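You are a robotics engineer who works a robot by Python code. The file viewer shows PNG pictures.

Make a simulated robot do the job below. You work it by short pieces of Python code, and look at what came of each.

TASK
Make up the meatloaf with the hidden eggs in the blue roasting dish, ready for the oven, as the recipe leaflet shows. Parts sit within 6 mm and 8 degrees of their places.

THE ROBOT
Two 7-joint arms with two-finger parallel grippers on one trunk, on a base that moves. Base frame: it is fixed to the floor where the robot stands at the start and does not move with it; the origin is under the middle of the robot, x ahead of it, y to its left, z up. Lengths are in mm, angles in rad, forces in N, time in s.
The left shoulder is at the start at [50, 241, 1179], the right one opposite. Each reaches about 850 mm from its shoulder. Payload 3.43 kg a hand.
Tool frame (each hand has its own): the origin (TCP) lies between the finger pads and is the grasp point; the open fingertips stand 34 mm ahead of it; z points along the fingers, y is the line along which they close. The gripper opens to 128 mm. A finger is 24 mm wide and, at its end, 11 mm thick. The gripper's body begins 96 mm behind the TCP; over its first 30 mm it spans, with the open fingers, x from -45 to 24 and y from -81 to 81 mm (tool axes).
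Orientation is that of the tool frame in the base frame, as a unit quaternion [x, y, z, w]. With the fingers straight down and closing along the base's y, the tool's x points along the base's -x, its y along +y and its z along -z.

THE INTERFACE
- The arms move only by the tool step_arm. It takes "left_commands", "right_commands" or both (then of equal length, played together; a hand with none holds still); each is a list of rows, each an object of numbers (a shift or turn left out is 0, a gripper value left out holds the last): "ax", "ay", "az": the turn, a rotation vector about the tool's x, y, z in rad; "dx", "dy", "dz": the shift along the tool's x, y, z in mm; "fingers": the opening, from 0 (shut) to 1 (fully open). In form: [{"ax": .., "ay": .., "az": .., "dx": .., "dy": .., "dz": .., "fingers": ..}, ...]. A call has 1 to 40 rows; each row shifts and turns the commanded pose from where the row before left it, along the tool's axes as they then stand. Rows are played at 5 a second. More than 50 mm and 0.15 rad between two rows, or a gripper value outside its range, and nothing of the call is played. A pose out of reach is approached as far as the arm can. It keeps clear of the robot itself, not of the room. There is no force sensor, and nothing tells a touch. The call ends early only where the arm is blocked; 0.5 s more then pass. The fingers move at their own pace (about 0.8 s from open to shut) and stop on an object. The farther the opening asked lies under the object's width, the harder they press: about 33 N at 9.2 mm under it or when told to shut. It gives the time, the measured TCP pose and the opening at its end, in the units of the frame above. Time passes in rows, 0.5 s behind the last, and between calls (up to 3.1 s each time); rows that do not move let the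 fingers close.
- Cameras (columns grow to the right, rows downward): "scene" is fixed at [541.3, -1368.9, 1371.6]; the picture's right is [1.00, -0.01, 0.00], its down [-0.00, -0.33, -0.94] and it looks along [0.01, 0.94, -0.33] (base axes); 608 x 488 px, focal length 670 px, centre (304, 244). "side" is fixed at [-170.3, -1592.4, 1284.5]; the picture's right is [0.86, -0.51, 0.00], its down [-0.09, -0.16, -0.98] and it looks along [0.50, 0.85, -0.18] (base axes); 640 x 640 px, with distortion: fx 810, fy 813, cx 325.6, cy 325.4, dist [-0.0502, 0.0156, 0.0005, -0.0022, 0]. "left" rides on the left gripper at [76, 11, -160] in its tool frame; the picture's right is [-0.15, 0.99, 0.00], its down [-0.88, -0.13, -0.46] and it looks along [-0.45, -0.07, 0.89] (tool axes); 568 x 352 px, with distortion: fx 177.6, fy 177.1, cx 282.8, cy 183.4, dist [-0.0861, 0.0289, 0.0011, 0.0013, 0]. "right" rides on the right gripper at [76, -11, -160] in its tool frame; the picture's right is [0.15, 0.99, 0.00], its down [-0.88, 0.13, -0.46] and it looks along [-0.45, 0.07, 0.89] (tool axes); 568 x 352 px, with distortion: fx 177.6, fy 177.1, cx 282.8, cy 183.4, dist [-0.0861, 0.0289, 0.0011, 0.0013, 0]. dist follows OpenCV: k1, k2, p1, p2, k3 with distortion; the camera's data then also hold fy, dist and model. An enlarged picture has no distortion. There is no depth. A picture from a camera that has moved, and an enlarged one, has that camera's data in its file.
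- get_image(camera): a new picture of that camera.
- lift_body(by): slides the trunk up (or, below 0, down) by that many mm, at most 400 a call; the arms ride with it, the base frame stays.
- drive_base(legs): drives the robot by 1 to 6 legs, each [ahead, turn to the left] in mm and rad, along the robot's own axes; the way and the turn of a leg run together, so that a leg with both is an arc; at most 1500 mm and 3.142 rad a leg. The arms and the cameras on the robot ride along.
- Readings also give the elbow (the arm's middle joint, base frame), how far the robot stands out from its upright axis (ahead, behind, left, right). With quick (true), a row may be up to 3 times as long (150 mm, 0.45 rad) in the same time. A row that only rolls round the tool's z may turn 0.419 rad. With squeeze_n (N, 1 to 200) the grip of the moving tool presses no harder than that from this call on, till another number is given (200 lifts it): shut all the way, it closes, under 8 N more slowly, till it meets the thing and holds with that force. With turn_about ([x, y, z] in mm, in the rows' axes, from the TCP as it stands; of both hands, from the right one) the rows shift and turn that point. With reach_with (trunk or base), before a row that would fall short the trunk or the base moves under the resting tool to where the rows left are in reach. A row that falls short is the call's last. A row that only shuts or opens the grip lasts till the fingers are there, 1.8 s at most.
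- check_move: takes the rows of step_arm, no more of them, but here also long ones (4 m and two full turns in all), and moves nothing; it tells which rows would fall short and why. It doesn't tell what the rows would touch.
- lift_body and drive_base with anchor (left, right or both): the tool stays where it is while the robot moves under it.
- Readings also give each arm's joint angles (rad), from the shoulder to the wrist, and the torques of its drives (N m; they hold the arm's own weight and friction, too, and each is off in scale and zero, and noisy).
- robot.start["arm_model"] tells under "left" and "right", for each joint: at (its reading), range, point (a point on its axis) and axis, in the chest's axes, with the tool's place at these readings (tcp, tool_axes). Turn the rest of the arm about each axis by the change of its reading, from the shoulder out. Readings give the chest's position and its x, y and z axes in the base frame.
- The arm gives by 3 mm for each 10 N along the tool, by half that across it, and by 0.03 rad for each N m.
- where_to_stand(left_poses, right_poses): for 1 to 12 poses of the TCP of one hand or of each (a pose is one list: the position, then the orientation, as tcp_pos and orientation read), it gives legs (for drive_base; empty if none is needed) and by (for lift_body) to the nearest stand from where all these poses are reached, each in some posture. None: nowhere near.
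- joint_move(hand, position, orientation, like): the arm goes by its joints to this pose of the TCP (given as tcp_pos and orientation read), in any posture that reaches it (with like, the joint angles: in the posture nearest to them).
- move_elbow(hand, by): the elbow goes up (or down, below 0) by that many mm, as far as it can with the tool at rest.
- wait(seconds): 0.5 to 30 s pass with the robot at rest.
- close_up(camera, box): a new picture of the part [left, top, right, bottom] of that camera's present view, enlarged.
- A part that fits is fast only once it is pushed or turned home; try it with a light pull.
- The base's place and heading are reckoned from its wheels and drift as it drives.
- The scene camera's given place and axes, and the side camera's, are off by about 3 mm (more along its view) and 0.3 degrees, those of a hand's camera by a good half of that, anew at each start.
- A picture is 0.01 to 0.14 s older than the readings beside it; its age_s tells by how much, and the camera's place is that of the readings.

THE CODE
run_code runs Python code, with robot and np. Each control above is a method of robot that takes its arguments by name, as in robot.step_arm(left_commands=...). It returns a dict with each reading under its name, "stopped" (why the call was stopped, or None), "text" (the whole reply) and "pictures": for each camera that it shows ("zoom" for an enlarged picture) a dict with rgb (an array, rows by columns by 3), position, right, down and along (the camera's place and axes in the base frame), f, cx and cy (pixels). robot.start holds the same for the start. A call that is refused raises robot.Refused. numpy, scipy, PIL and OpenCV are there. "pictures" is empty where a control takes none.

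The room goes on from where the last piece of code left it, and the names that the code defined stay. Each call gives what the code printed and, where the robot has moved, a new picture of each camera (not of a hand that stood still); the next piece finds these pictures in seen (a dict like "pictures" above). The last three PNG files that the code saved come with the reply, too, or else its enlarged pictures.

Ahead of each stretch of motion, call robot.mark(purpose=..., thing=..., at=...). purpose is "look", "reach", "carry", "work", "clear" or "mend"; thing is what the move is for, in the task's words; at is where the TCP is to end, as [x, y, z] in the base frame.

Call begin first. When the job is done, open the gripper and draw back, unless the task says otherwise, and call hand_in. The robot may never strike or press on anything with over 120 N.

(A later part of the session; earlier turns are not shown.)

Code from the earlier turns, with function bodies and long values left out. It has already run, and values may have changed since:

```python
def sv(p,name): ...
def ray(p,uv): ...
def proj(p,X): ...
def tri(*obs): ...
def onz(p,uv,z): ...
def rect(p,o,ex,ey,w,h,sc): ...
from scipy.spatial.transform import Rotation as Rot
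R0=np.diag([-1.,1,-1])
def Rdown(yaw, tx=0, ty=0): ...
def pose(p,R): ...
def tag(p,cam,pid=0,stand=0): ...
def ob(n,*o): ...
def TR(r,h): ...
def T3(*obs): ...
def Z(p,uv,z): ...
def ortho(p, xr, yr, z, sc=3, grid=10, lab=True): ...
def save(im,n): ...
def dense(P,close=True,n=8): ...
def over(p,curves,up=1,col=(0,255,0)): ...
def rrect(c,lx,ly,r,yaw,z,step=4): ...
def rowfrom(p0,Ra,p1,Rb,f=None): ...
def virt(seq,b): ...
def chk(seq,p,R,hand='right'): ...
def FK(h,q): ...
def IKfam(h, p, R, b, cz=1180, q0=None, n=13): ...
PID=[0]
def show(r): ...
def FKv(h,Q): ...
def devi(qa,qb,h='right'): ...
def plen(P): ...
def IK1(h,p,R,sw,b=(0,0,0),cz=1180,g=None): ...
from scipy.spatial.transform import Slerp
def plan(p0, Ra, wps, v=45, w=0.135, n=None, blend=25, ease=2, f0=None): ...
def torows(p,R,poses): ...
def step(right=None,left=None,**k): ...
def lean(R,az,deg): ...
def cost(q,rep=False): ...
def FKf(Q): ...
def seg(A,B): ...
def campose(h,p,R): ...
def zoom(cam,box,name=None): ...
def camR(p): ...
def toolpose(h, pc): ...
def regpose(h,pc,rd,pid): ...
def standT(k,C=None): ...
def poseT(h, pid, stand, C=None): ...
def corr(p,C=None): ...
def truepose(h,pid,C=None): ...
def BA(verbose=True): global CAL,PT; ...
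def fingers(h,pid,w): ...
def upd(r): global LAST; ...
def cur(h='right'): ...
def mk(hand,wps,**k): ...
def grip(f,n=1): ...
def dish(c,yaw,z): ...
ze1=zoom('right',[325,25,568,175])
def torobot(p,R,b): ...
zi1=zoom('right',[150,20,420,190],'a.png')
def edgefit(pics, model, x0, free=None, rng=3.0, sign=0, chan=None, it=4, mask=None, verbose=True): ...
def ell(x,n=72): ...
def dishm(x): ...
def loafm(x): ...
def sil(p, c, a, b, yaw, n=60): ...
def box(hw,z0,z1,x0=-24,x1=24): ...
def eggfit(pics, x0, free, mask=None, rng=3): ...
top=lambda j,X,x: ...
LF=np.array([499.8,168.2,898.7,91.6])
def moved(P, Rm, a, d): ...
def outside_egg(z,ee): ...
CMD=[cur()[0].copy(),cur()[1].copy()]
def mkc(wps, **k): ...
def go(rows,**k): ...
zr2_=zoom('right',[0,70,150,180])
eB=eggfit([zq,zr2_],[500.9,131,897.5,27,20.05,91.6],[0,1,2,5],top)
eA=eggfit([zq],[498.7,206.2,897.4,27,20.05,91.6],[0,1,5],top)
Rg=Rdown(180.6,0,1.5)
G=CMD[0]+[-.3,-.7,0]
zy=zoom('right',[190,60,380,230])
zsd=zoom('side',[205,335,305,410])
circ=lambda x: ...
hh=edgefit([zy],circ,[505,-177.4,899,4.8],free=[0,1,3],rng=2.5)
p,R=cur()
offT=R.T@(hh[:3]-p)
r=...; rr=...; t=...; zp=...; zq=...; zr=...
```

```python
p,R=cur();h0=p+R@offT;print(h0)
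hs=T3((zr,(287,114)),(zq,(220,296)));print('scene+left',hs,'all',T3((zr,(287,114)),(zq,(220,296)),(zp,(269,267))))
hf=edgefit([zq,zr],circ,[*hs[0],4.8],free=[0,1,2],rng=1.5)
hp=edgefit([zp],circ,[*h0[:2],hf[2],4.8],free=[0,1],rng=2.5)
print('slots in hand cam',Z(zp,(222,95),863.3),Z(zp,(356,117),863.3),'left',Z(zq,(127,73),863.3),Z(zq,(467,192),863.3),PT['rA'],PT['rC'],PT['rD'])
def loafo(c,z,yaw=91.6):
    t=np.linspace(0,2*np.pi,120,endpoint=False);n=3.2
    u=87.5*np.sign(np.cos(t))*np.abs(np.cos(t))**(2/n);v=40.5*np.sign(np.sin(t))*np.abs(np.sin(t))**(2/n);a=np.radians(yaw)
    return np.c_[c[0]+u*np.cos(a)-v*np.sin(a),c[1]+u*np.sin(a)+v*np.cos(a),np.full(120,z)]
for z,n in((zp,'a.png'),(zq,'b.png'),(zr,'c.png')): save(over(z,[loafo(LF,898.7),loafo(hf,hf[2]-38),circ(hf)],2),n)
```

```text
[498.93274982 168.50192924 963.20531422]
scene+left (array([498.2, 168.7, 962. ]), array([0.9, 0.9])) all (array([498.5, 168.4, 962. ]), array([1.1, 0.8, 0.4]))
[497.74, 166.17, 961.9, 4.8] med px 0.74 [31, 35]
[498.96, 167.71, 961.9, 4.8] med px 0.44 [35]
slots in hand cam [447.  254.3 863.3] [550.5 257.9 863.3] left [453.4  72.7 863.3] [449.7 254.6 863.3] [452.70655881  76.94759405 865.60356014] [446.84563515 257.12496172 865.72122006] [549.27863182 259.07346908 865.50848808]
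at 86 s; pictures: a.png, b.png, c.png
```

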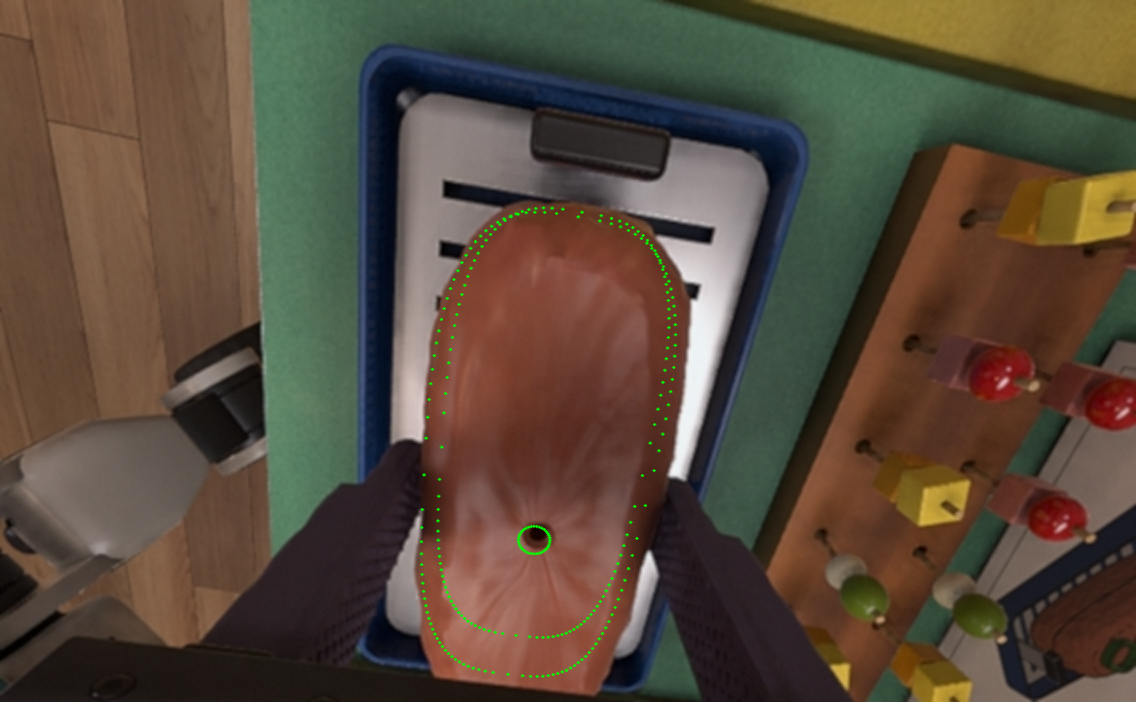

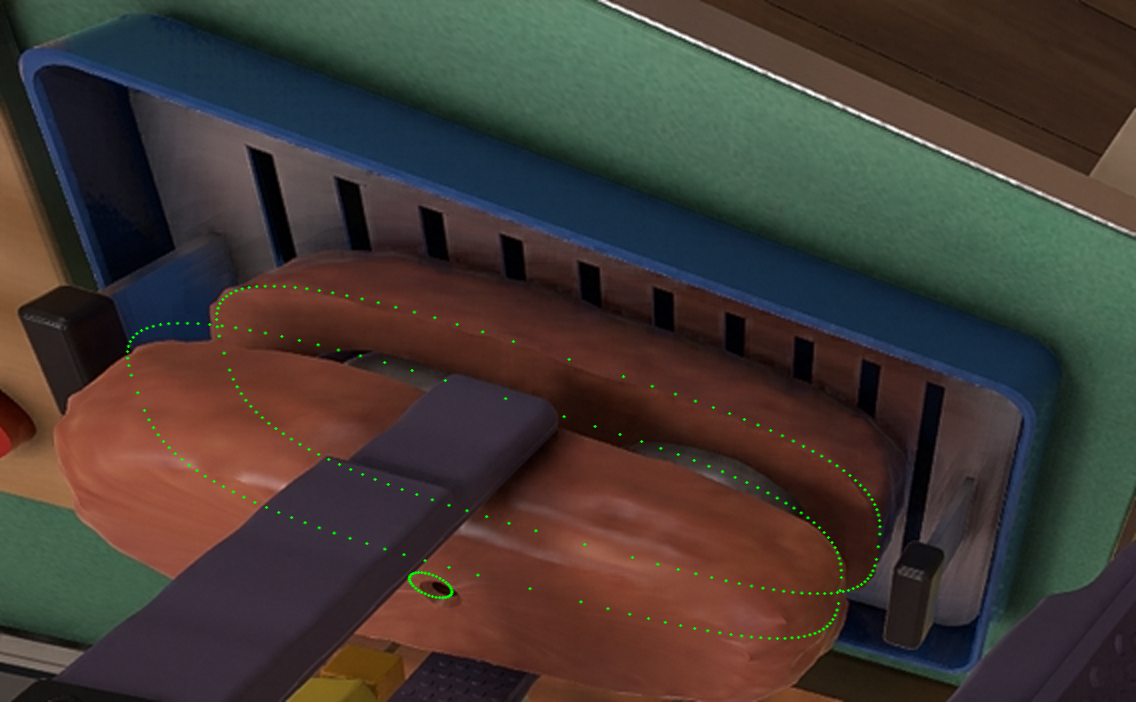

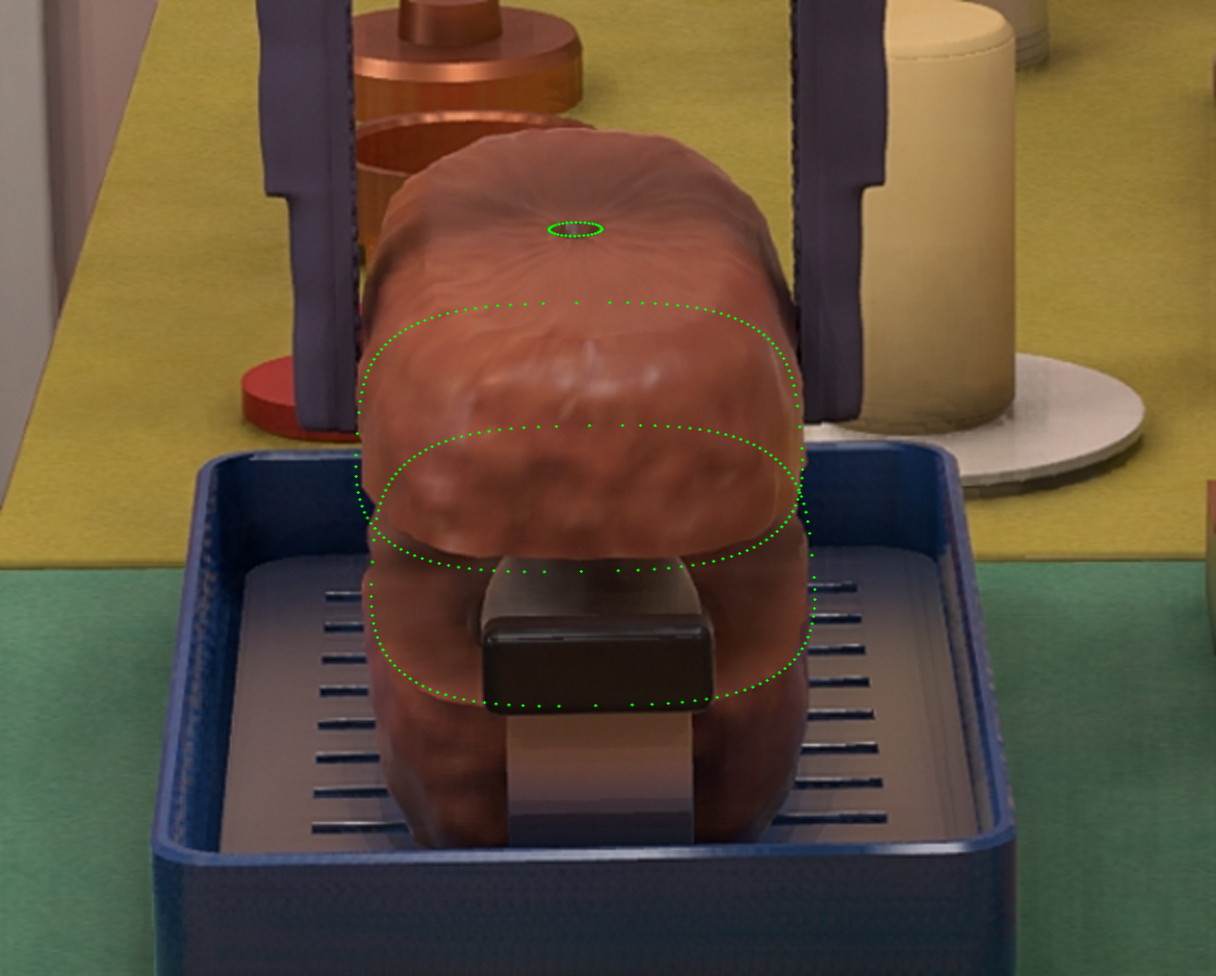

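```python
P0=CMD[0].copy()
r=go(mkc([(P0+[1.0,-.8,-6],CMD[1]),(P0+[1.0,-.8,-27.5],CMD[1])],v=6,blend=2))
zp=zoom('right',[170,30,410,230]);zq=zoom('left',[60,100,205,200]);zr=zoom('scene',[248,175,318,250]);zs_=zoom('side',[165,305,245,375])
p,R=cur();h0=p+R@offT;print(h0)
for z,n in((zq,'a.png'),(zr,'b.png'),(zs_,'c.png')): save(over(z,[circ([*h0,4.8])],2 if z is not zs_ else 1.4),n)
```

```text
left [ 250.3  399.8 1079.9] read [262.3, 403.2, 1079.5] yaw,tx,ty [36.41, 9.53, -12.86] w 127.9 q [1.88, 1.39, -1.49, 1.96, -1.52, 1.68, -2.57] elbow [-72.0, 337.0, 1202.0]
right [501.  167.  935.4] read [509.4, 167.5, 934.2] yaw,tx,ty [-88.43, -1.65, 0.01] w 79.5 q [1.62, -0.05, -1.67, 1.14, -1.48, 1.52, 0.24] elbow [566.0, -120.0, 1190.0]
t 87.2 stopped None chest [155.6, -170.9, 1178.1] base [156.3, -173.8, 0.641] tq [21.74, -1.56, 4.39, -1.0, -0.01, -0.16, 0.08]
   true-cmd [ 0.1 -0.8  1. ] [-0.15  0.04 -0.03]
[500.87680539 166.56809969 937.16209952]
at 87 s; pictures: scene, right, side, a.png, b.png, c.png
```

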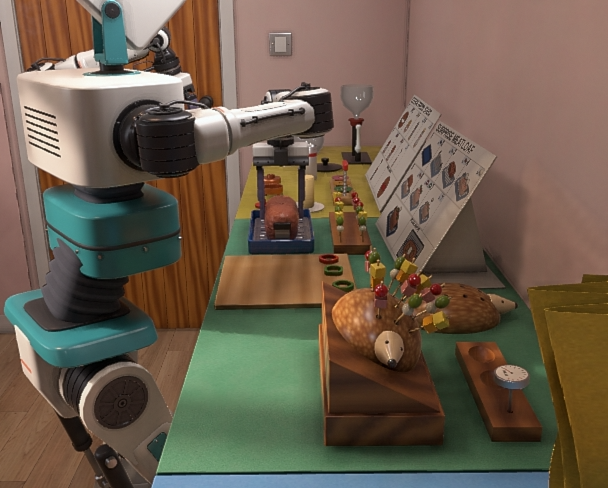

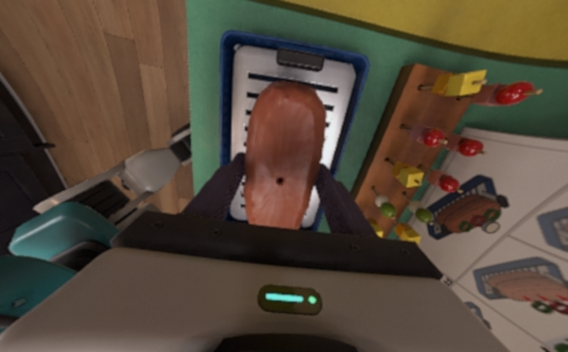

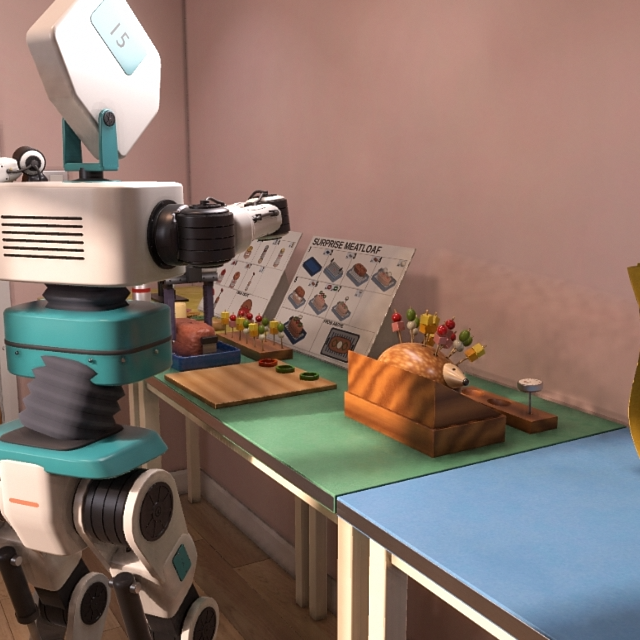

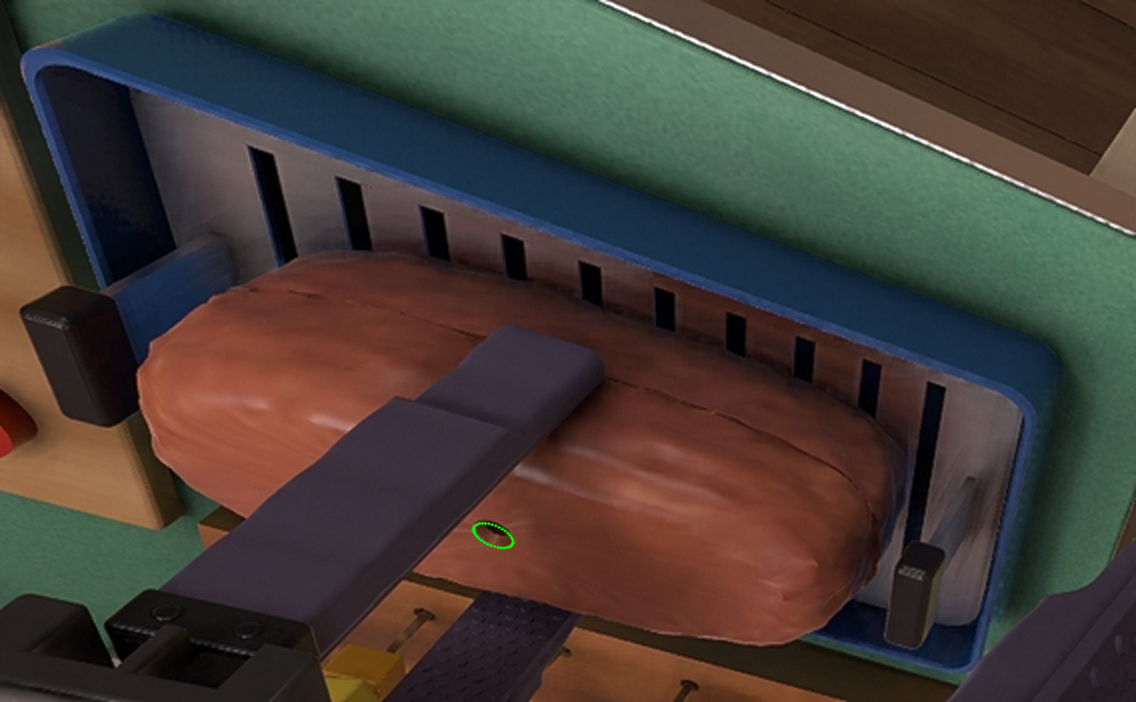

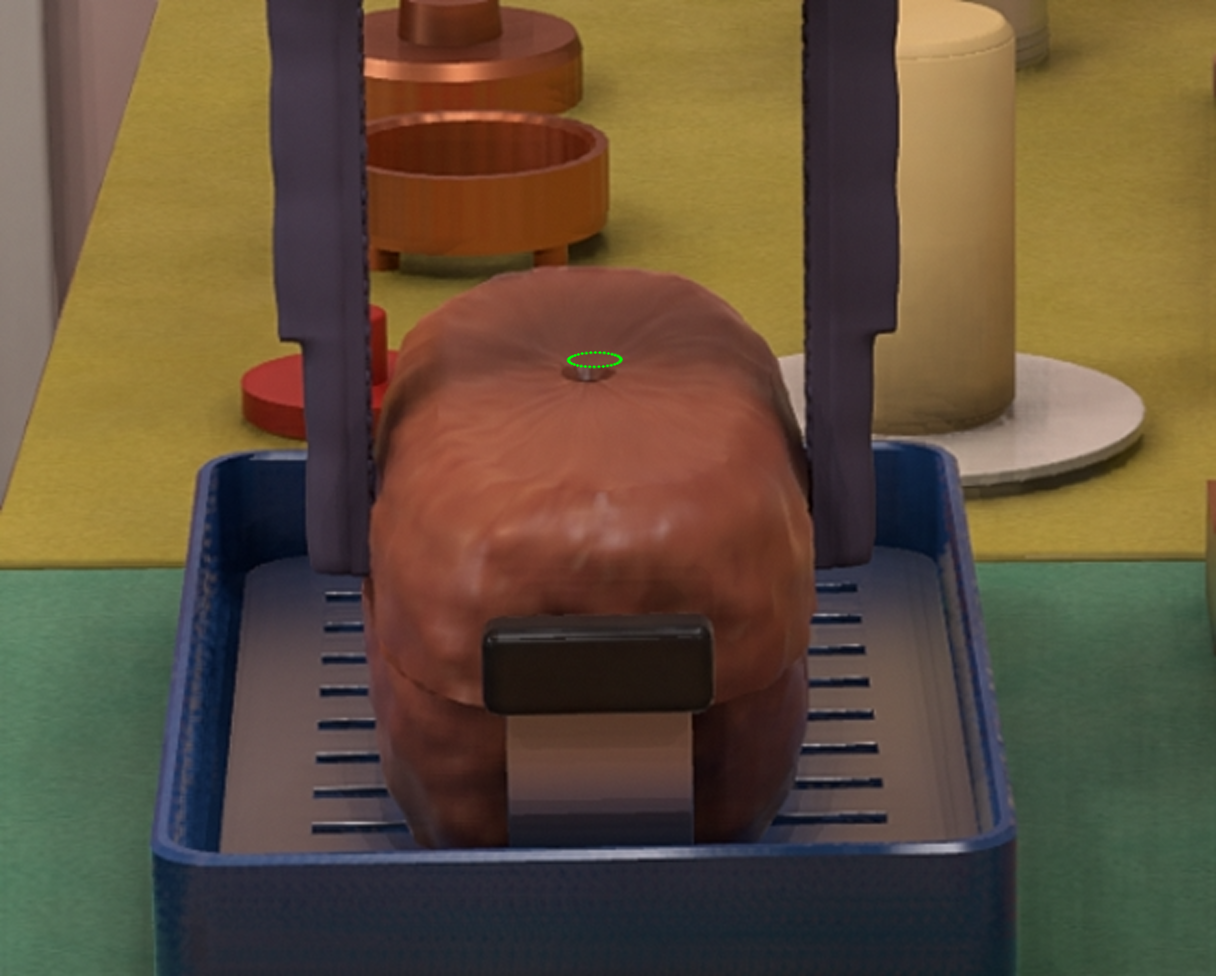

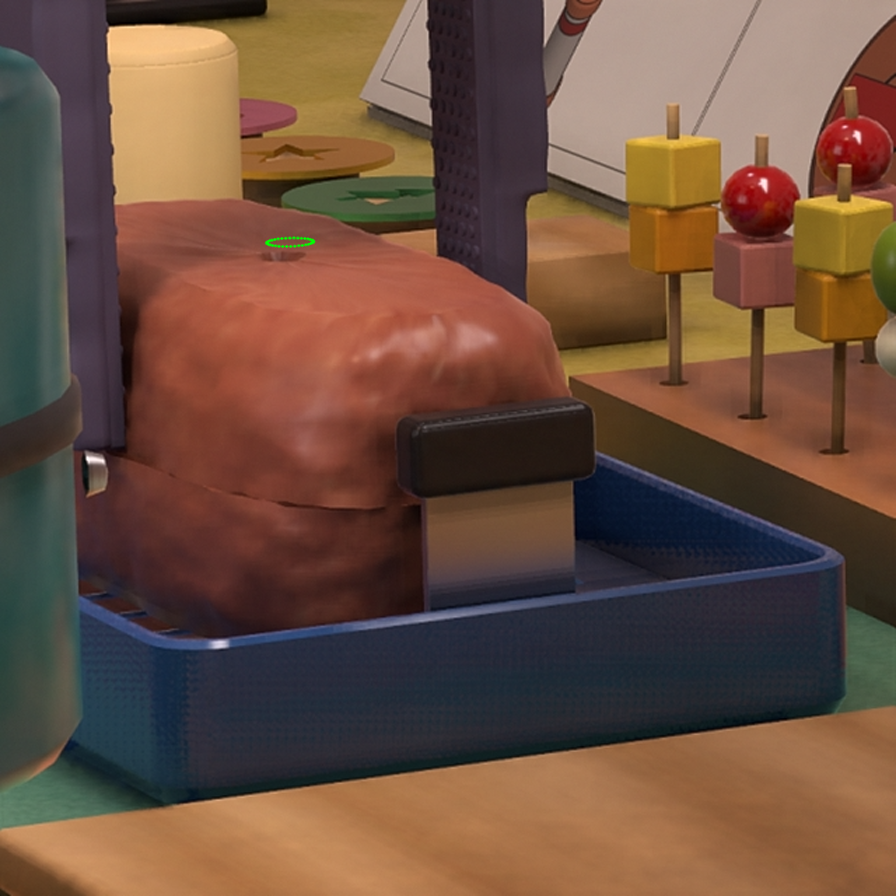

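```python
def ringm(x,n=72):
    t=np.linspace(0,2*np.pi,n,endpoint=False);r=x[4]*(1+x[5]*np.cos(4*(t-np.radians(x[3]))))
    return np.c_[x[0]+r*np.cos(t),x[1]+r*np.sin(t),np.full(n,x[2])]
def ring2(x):
    # top face: outer and inner edge
    return np.vstack([ringm(x),ringm([*x[:4],x[6],x[7]])])
zrs=zoom('scene',[312,245,362,297]);zrd=zoom('side',[252,345,325,395])
RI={}
for n,x0 in(('red',[604.6,-29,869,-5]),('g1',[611.5,-97,869,37]),('g2',[625.5,-178,869,-1])):
    x=edgefit([zi1,ze1,zrs],ring2,x0+[20.35,.056,15.6,.065],rng=1.6,it=5);RI[n]=x
save(over(zi1,[ring2(x) for x in RI.values()],2)[:300],'a.png');save(over(zrs,[ring2(x) for x in RI.values()]+[ringm([*x[:2],860.1,*x[3:]]) for x in RI.values()],1.6),'b.png')
HL=T3((zr,(293,186)),(zs_,(203,183)),(zq,(247,267)));print(HL)
p,R=CMD;x=RI['red'];RG=Rdown(-90+x[3]);H=np.array([x[0],x[1],925.])
rr=grip(.76)+mkc([(p+[0,0,48],R,.76),(np.array([540,70,995.]),RG,.44),(H+[0,0,50],RG,.44),(H,RG,.44)],v=36,ease=2,blend=18)
t=robot.check_move(right_commands=rr)['text'];print(len(rr),t)
if t.startswith('every'):
    robot.mark(purpose='clear',thing='upper loaf half',at=(p+[0,0,48]).tolist())
    robot.mark(purpose='reach',thing='red pepper ring',at=[x[0],x[1],897])
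    r=go(rr)
    zy=zoom('right',[220,110,340,230]);xr=edgefit([zy],ring2,x,free=[0,1],rng=4,it=2);xr=edgefit([zy],ring2,xr,free=[0,1,2,3],rng=1.5)
    save(over(zy,[ring2(xr)]+fingers('right',PID[0],56),2),'c.png')
```

```text
[605.03, -29.52, 869.23, -9.98, 20.7, 0.04, 15.47, 0.04] med px 0.49 [93, 144, 68]
[611.45, -95.99, 868.68, 36.97, 20.69, 0.05, 15.38, 0.04] med px 0.35 [142, 46, 60]
[625.31, -177.24, 868.77, -2.67, 20.52, 0.04, 15.58, 0.02] med px 0.44 [138, 57, 69]
(array([500. , 166.4, 935.1]), array([0.8, 1.1, 1.8]))
13 every row is in reach
left [ 250.3  400.  1079.8] read [262.2, 403.3, 1079.3] yaw,tx,ty [36.42, 9.52, -12.85] w 127.9 q [1.88, 1.39, -1.48, 1.96, -1.52, 1.68, -2.57] elbow [-72.0, 337.0, 1202.0]
right [602.3 -29.5 922.3] read [606.7, -27.7, 920.9] yaw,tx,ty [-99.86, -0.13, -0.05] w 56.5 q [1.63, 0.68, -1.71, 1.82, -1.56, 1.46, 0.4] elbow [650.0, -324.0, 1185.0]
t 90.6 stopped None chest [155.7, -170.7, 1177.8] base [156.3, -173.8, 0.641] tq [19.93, -1.0, 5.28, 0.46, -0.05, 0.08, 0.1]
   true-cmd [-2.7  0.  -2.7] [-0.13 -0.05  0.11]
[603.45, -30.51, 869.23, -9.98, 20.7, 0.04, 15.47, 0.04] med px 0.34 [143]
[603.48, -29.85, 870.97, -9.63, 20.7, 0.04, 15.47, 0.04] med px 0.24 [143]
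at 91 s; pictures: scene, right, side, a.png, b.png, c.png
```

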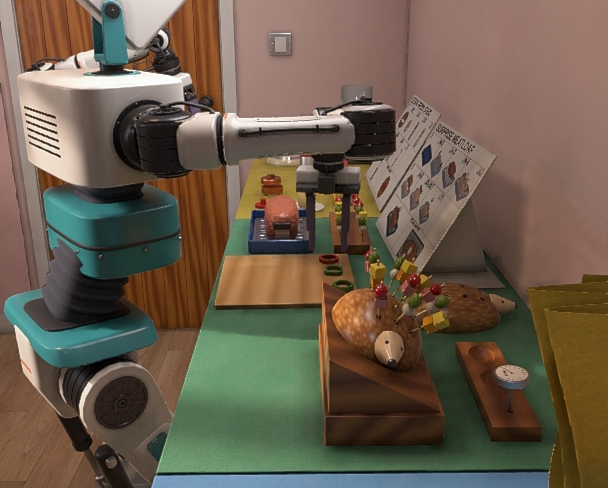

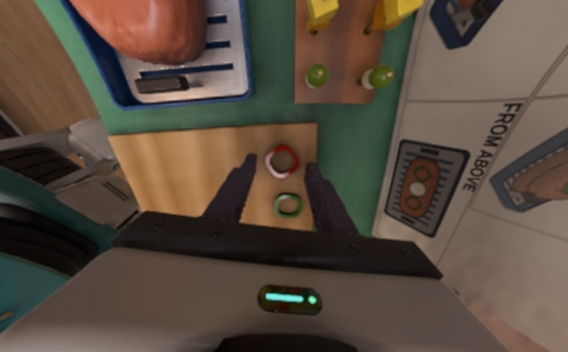

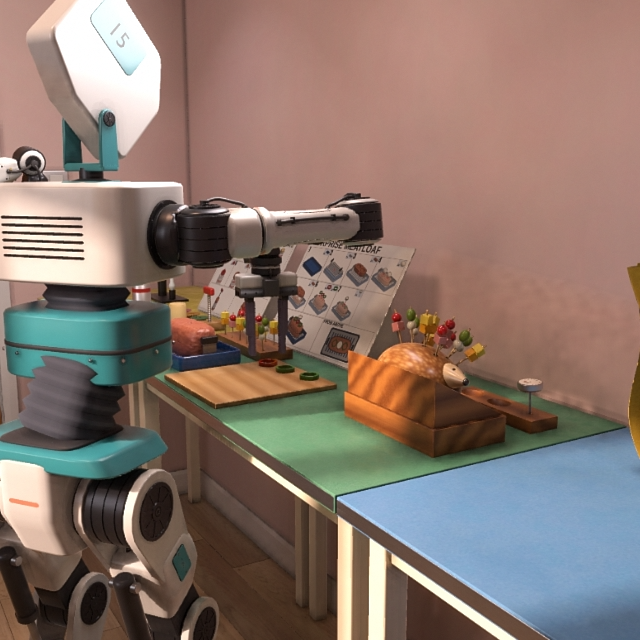

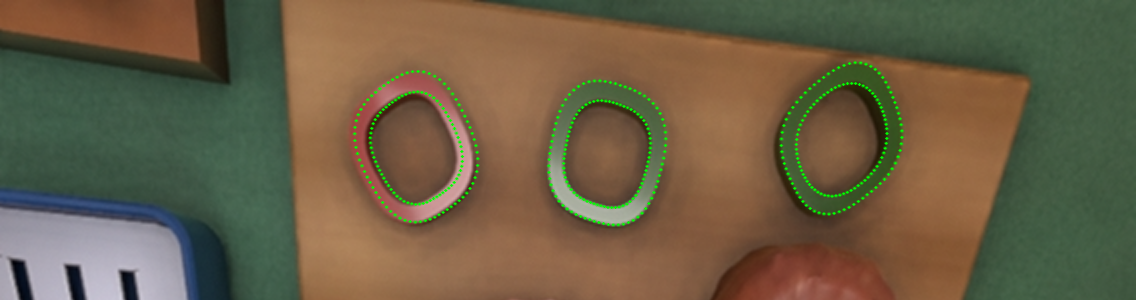

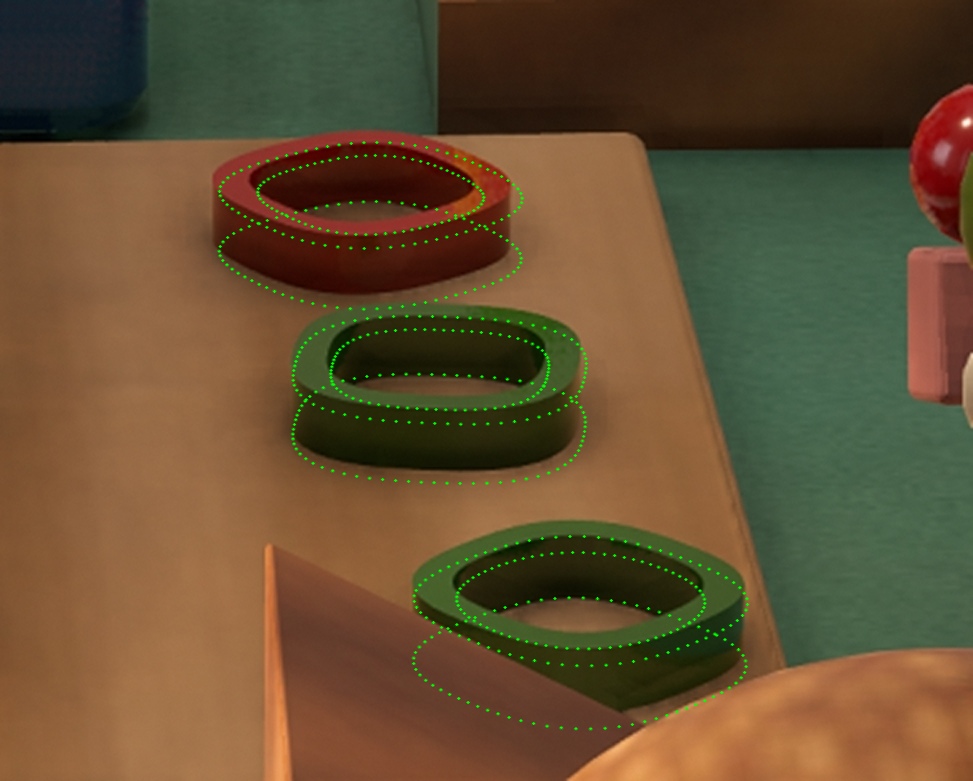

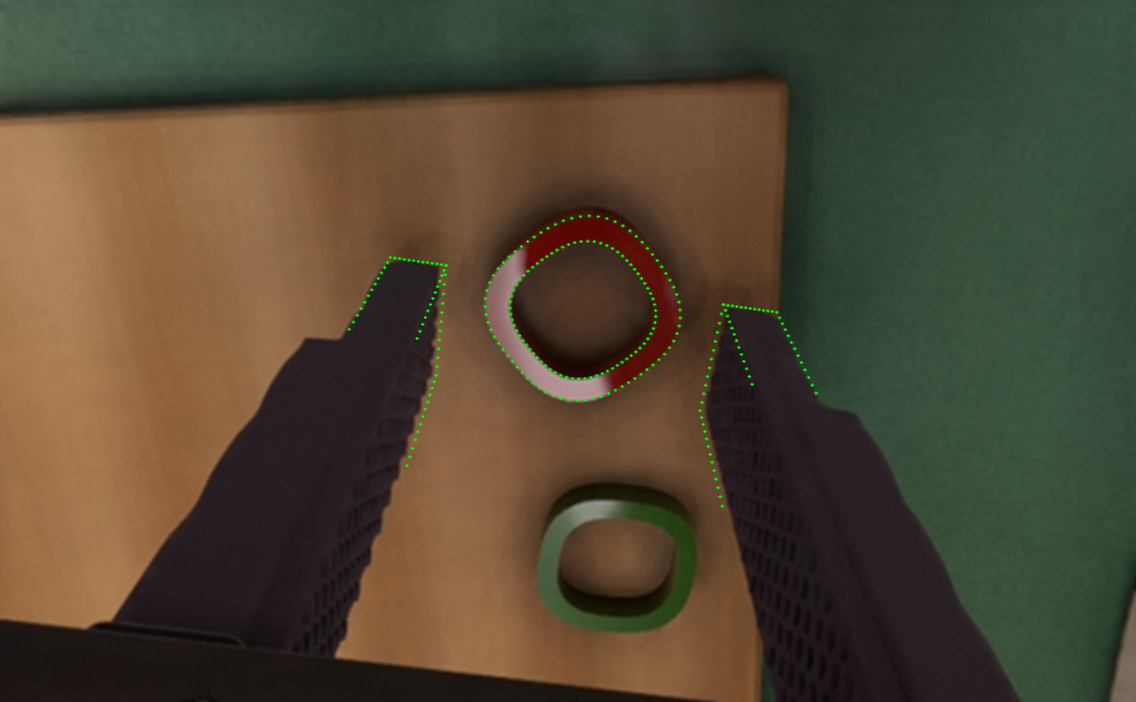

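```python
zl_=zoom('right',[375,125,490,250],'c.png')
G=CMD[0]+[0,-.3,-24.3]
r=go(mkc([(G,CMD[1])],v=9)+grip(0),squeeze_n=10)
def heldring(x0,name='a.png'):
    z=zoom('right',[225,110,340,225]);x=edgefit([z],ring2,x0,free=[0,1],rng=3,it=2,verbose=False);x=edgefit([z],ring2,x,free=[0,1,2,3],rng=1.5)
    p,R=cur();o=R.T@(x[:3]-p);yw=Rot.from_matrix(R@R0.T).as_euler('zxy',degrees=True)[0];dy=(x[3]-yw+45)%90-45;print('in hand',np.round(o,1),'lobes vs hand',round(dy,1))
    save(over(z,[ring2(x)],2),name);return x,o,dy
xr,offR,dyR=heldring([*cur()[0][:2],871,*xr[3:]])
zoom('side',[245,335,300,380],'b.png');
```

```text
left [ 250.2  400.  1079.8] read [262.1, 403.3, 1079.3] yaw,tx,ty [36.42, 9.52, -12.85] w 127.9 q [1.88, 1.39, -1.48, 1.96, -1.52, 1.68, -2.57] elbow [-72.0, 337.0, 1202.0]
right [604.9 -30.2 898.3] read [609.2, -29.8, 897.8] yaw,tx,ty [-99.84, -0.08, -0.17] w 40.1 q [1.58, 0.67, -1.73, 1.81, -1.6, 1.42, 0.4] elbow [652.0, -322.0, 1179.0]
t 93.5 stopped None chest [155.6, -170.8, 1177.8] base [156.3, -173.8, 0.641] tq [19.74, -0.77, 5.16, 0.58, 0.0, 0.13, 0.09]
   true-cmd [-0.1 -0.4 -2.4] [-0.08 -0.17  0.14]
[604.93, -30.13, 870.67, -9.5, 20.7, 0.04, 15.47, 0.04] med px 0.26 [139]
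in hand [ 0.1 -0.1 27.6] lobes vs hand 0.3
at 94 s; pictures: scene, right, side, c.png, a.png, b.png
```

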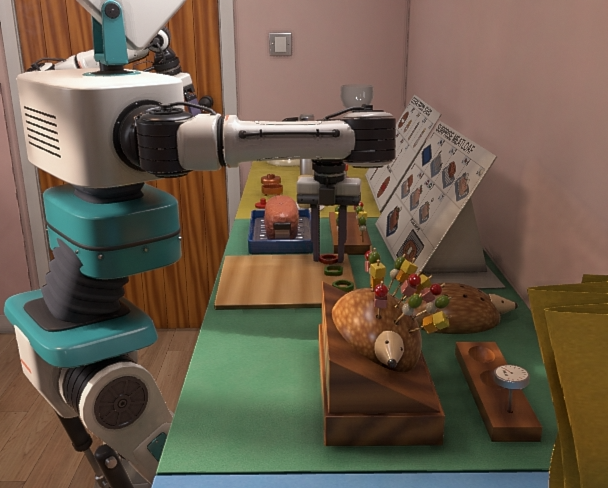

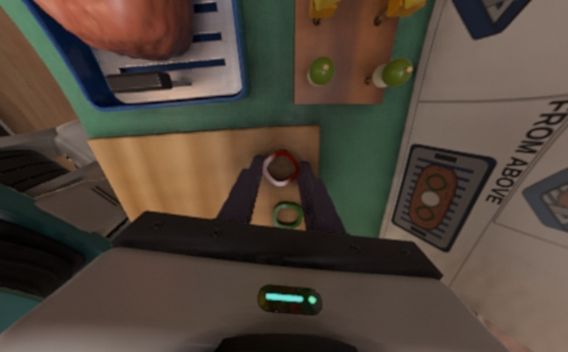

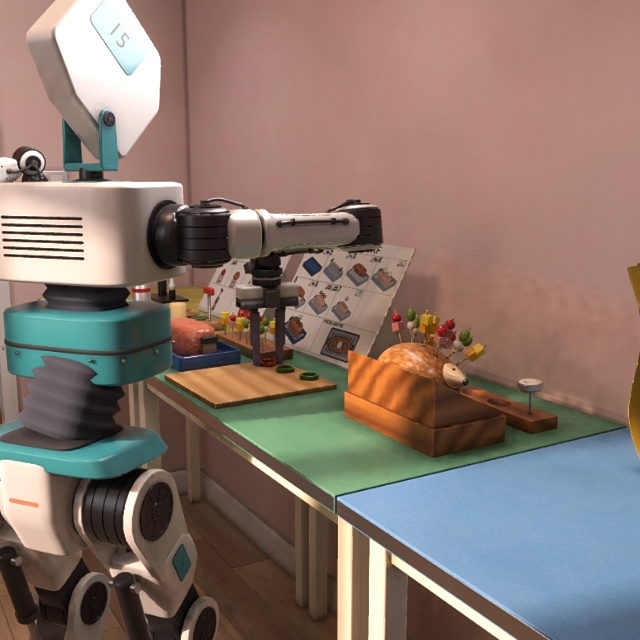

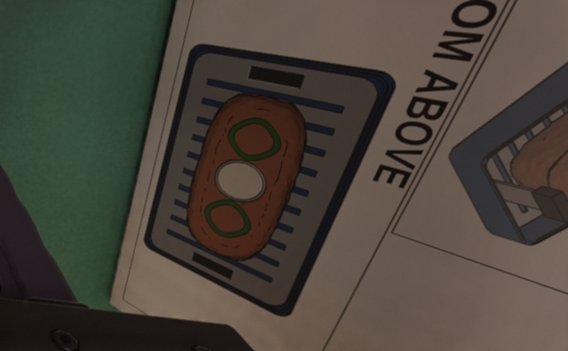

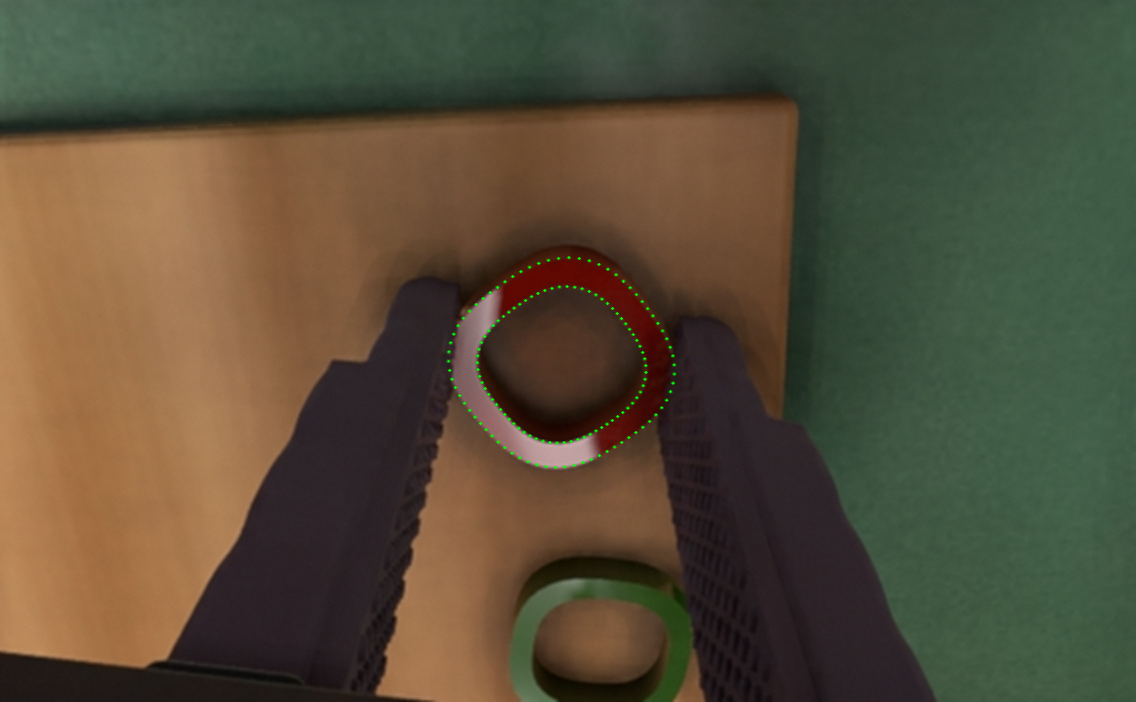

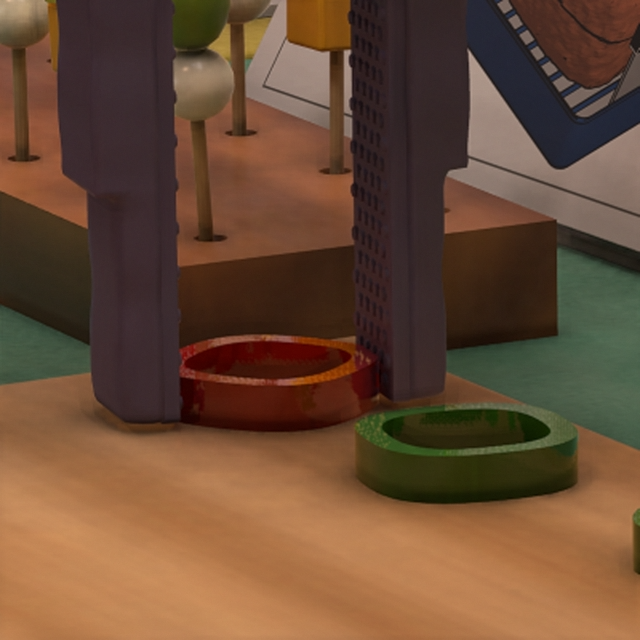

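```python
HL=np.array([499.8,167.0,935.])
def carry_ring(tgt,thing,via=None):
    P0=CMD[0].copy();Rt=Rdown(-90+1.6-dyR);T=np.array([tgt[0],tgt[1],944.6])-Rt@offR
    rr=mkc([(P0+[-3,0,55],CMD[1]),(np.array([P0[0]-35,min(P0[1]+70,10),1003]),Slerp([0,1],Rot.from_matrix([CMD[1],Rt]))(.4).as_matrix()),(np.array([T[0]+2,T[1]-15,1006]),Rt),(T+[0,0,12],Rt)],v=36,ease=3,blend=18)
    t=robot.check_move(right_commands=rr+torows(T+[0,0,12],Rt,[(T+[0,3,-2],Rt,None)]))['text'];print(len(rr),t,T)
    if not t.startswith('every'): return False
    robot.mark(purpose='carry',thing=thing,at=T.tolist());go(rr);return True
def look_ring():
    global zp,zq,zr,zs_,xh
    zp=zoom('right',[200,70,380,230]);zq=zoom('left',[70,130,180,200]);zr=zoom('scene',[255,175,310,225]);zs_=zoom('side',[165,295,225,350])
    p,R=cur();yw=Rot.from_matrix(R@R0.T).as_euler('zxy',degrees=True)[0]
    xh=edgefit([zp],ring2,[*(p+R@offR),yw+90+dyR,*xr[4:]],free=[0,1,3],rng=1.5)
    for z,n in((zp,'a.png'),(zq,'b.png'),(zr,'c.png')): save(over(z,[ring2(xh),circ([*HL,4.8])],2),n)
if carry_ring(HL,'red pepper ring'): look_ring()
```

```text
12 every row is in reach [499.88634469 166.92751951 972.22374626]
left [ 250.2  400.  1079.8] read [262.2, 403.3, 1079.3] yaw,tx,ty [36.41, 9.52, -12.85] w 127.9 q [1.89, 1.39, -1.48, 1.96, -1.52, 1.68, -2.57] elbow [-70.0, 340.0, 1204.0]
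right [499.5 167.3 981.6] read [506.7, 168.0, 979.8] yaw,tx,ty [-88.82, 0.16, 0.23] w 40.1 q [1.69, -0.03, -1.62, 1.18, -1.44, 1.57, 0.27] elbow [570.0, -127.0, 1214.0]
t 96.4 stopped None chest [157.7, -170.1, 1176.2] base [156.3, -173.8, 0.641] tq [22.88, 0.13, 4.82, -0.69, -0.11, 0.03, 0.15]
   true-cmd [-0.4  0.3 -2.6] [ 0.16  0.24 -0.08]
[499.37, 167.55, 954.02, 1.1, 20.7, 0.04, 15.47, 0.04] med px 0.26 [130]
at 96 s; pictures: scene, right, side, a.png, b.png, c.png
```

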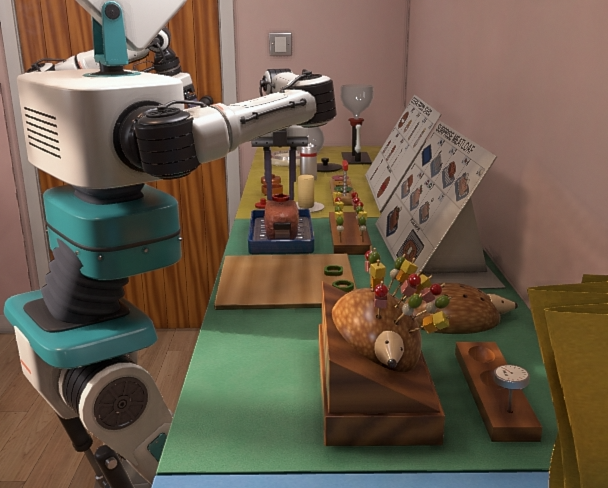

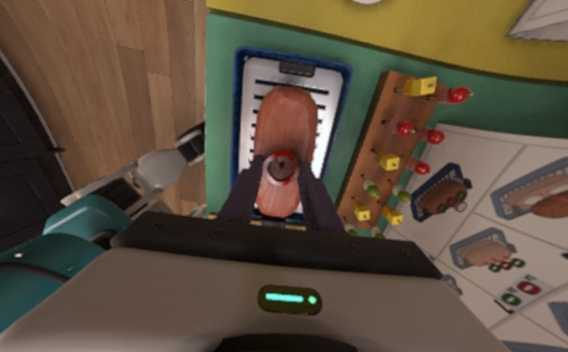

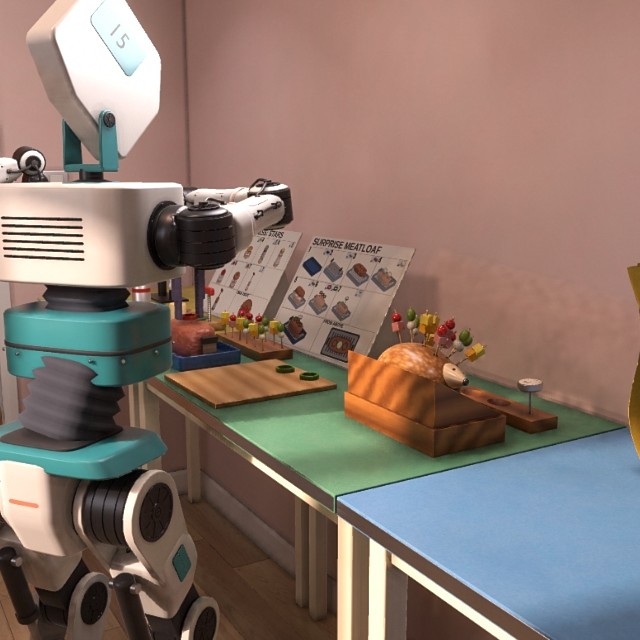

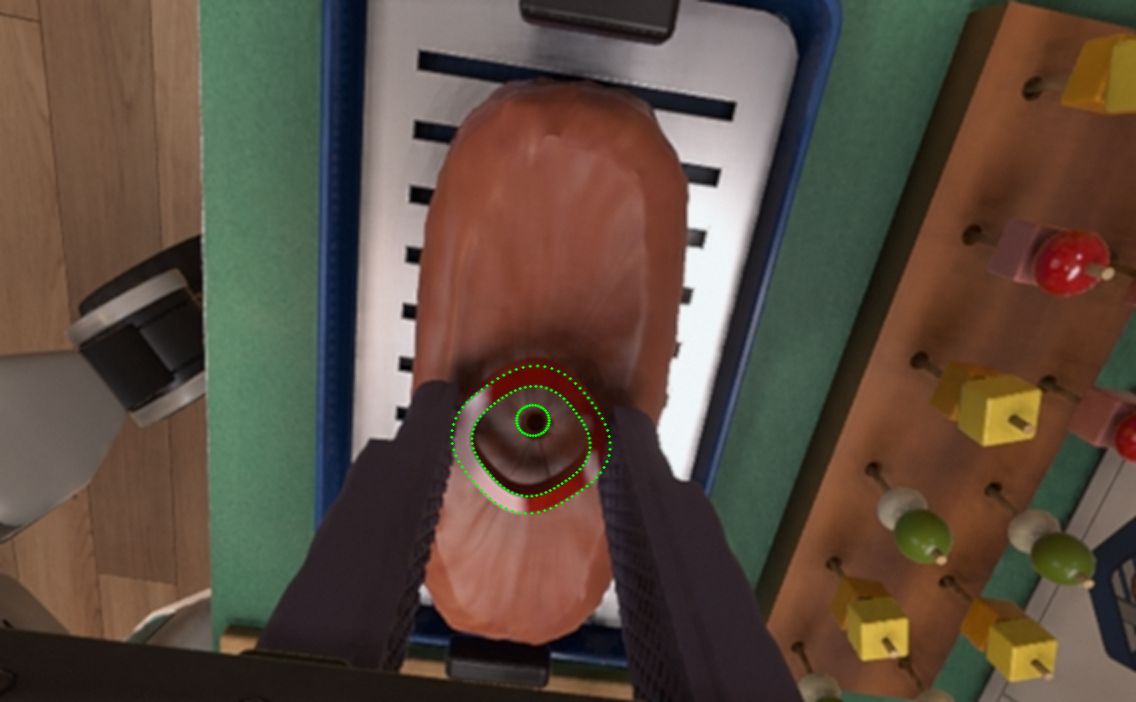

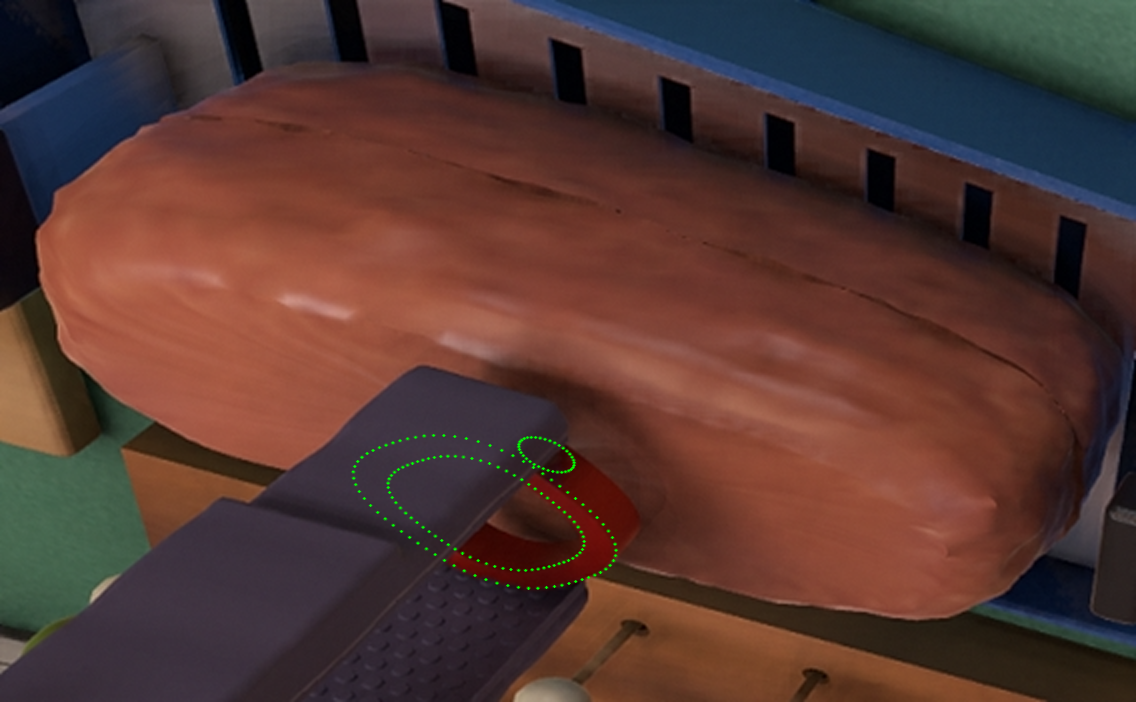

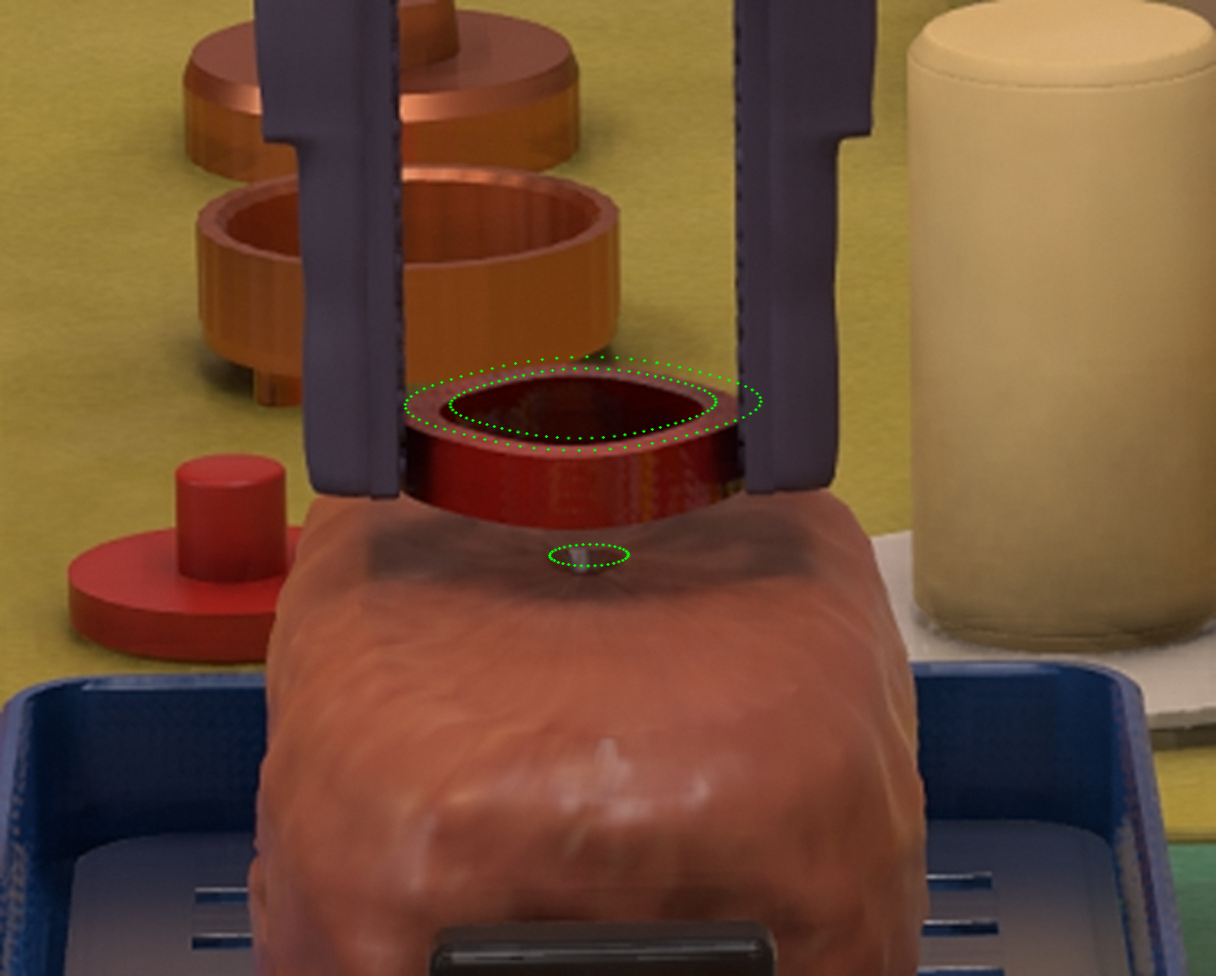

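```python
go(mkc([(CMD[0]+[.3,-.3,-10.6],Rot.from_euler('z',.4,degrees=True).as_matrix()@CMD[1])],v=5))
def to_ring(key,thing,prev):
    global xr,zy
    p,R=CMD;x=RI[key];RG=Rdown(-90+x[3]);H=np.array([x[0],x[1],925.])
    rr=grip(.42)+[{'dx':0.}]+mkc([(p+[0,0,30],R,.42),(np.array([p[0]+45,min(p[1]-40,70),1008.]),R,.44),(H+[0,8,55],RG,.44),(H,RG,.44)],v=38,ease=2,blend=16)
    t=robot.check_move(right_commands=rr)['text'];print(len(rr),t)
    if not t.startswith('every'): return False
    robot.mark(purpose='clear',thing=prev,at=(p+[0,0,30]).tolist())
    robot.mark(purpose='reach',thing=thing,at=[x[0],x[1],898])
    go(rr)
    zy=zoom('right',[220,110,340,230]);xr=edgefit([zy],ring2,[x[0],x[1],871,x[3],20.7,.04,15.47,.04],free=[0,1],rng=4,it=2,verbose=False);xr=edgefit([zy],ring2,xr,free=[0,1,2,3],rng=1.5)
    save(over(zy,[ring2(xr)]+fingers('right',PID[0],56),2),'a.png');return True
def look_loaf():
    global zq,zr,zs_
    zq=zoom('left',[70,130,180,200]);zr=zoom('scene',[255,175,310,225]);zs_=zoom('side',[165,295,225,350])
to_ring('g1','first green pepper ring','red pepper ring');look_loaf()
xred=edgefit([zq,zr,zs_],ring2,[*HL[:2],943.6,1.6,20.7,.04,15.47,.04],free=[0,1,2,3],rng=1.5)
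save(over(zq,[ring2(xred),circ([*HL,4.8])],2),'b.png');save(over(zr,[ring2(xred)],2),'c.png')
```

```text
left [ 250.2  400.  1079.8] read [262.1, 403.3, 1079.3] yaw,tx,ty [36.42, 9.52, -12.85] w 127.9 q [1.89, 1.39, -1.48, 1.96, -1.52, 1.68, -2.57] elbow [-75.0, 335.0, 1200.0]
right [499.5 167.2 971.9] read [506.8, 167.6, 970.4] yaw,tx,ty [-88.31, 0.2, -0.46] w 40.1 q [1.68, -0.03, -1.63, 1.19, -1.45, 1.55, 0.27] elbow [572.0, -128.0, 1208.0]
t 97.6 stopped None chest [157.7, -170.1, 1176.2] base [156.3, -173.8, 0.641] tq [21.93, 0.06, 4.58, -0.64, -0.09, 0.02, 0.14]
   true-cmd [-0.7  0.6 -1.7] [ 0.2  -0.46  0.03]
14 every row is in reach
left [ 250.   400.1 1080.1] read [262.0, 403.4, 1079.7] yaw,tx,ty [36.44, 9.54, -12.87] w 127.9 q [1.91, 1.39, -1.51, 1.96, -1.51, 1.68, -2.57] elbow [-71.0, 336.0, 1201.0]
right [613.  -98.2 923.4] read [618.7, -98.9, 922.5] yaw,tx,ty [-52.95, -0.04, 0.05] w 56.3 q [1.62, 0.92, -1.69, 2.0, -1.57, 1.48, -0.48] elbow [646.0, -399.0, 1186.0]
t 101.3 stopped None chest [156.2, -170.4, 1175.4] base [156.3, -173.8, 0.641] tq [16.89, -0.89, 4.96, 0.38, 0.03, 0.09, 0.16]
   true-cmd [ 1.5 -2.2 -1.6] [-0.04  0.05  0.08]
[610.5, -96.93, 869.85, 35.85, 20.7, 0.04, 15.47, 0.04] med px 0.26 [143]
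[498.24, 169.41, 942.85, 3.05, 20.7, 0.04, 15.47, 0.04] med px 0.4 [106, 144, 143]
at 101 s; pictures: scene, right, side, a.png, b.png, c.png
```

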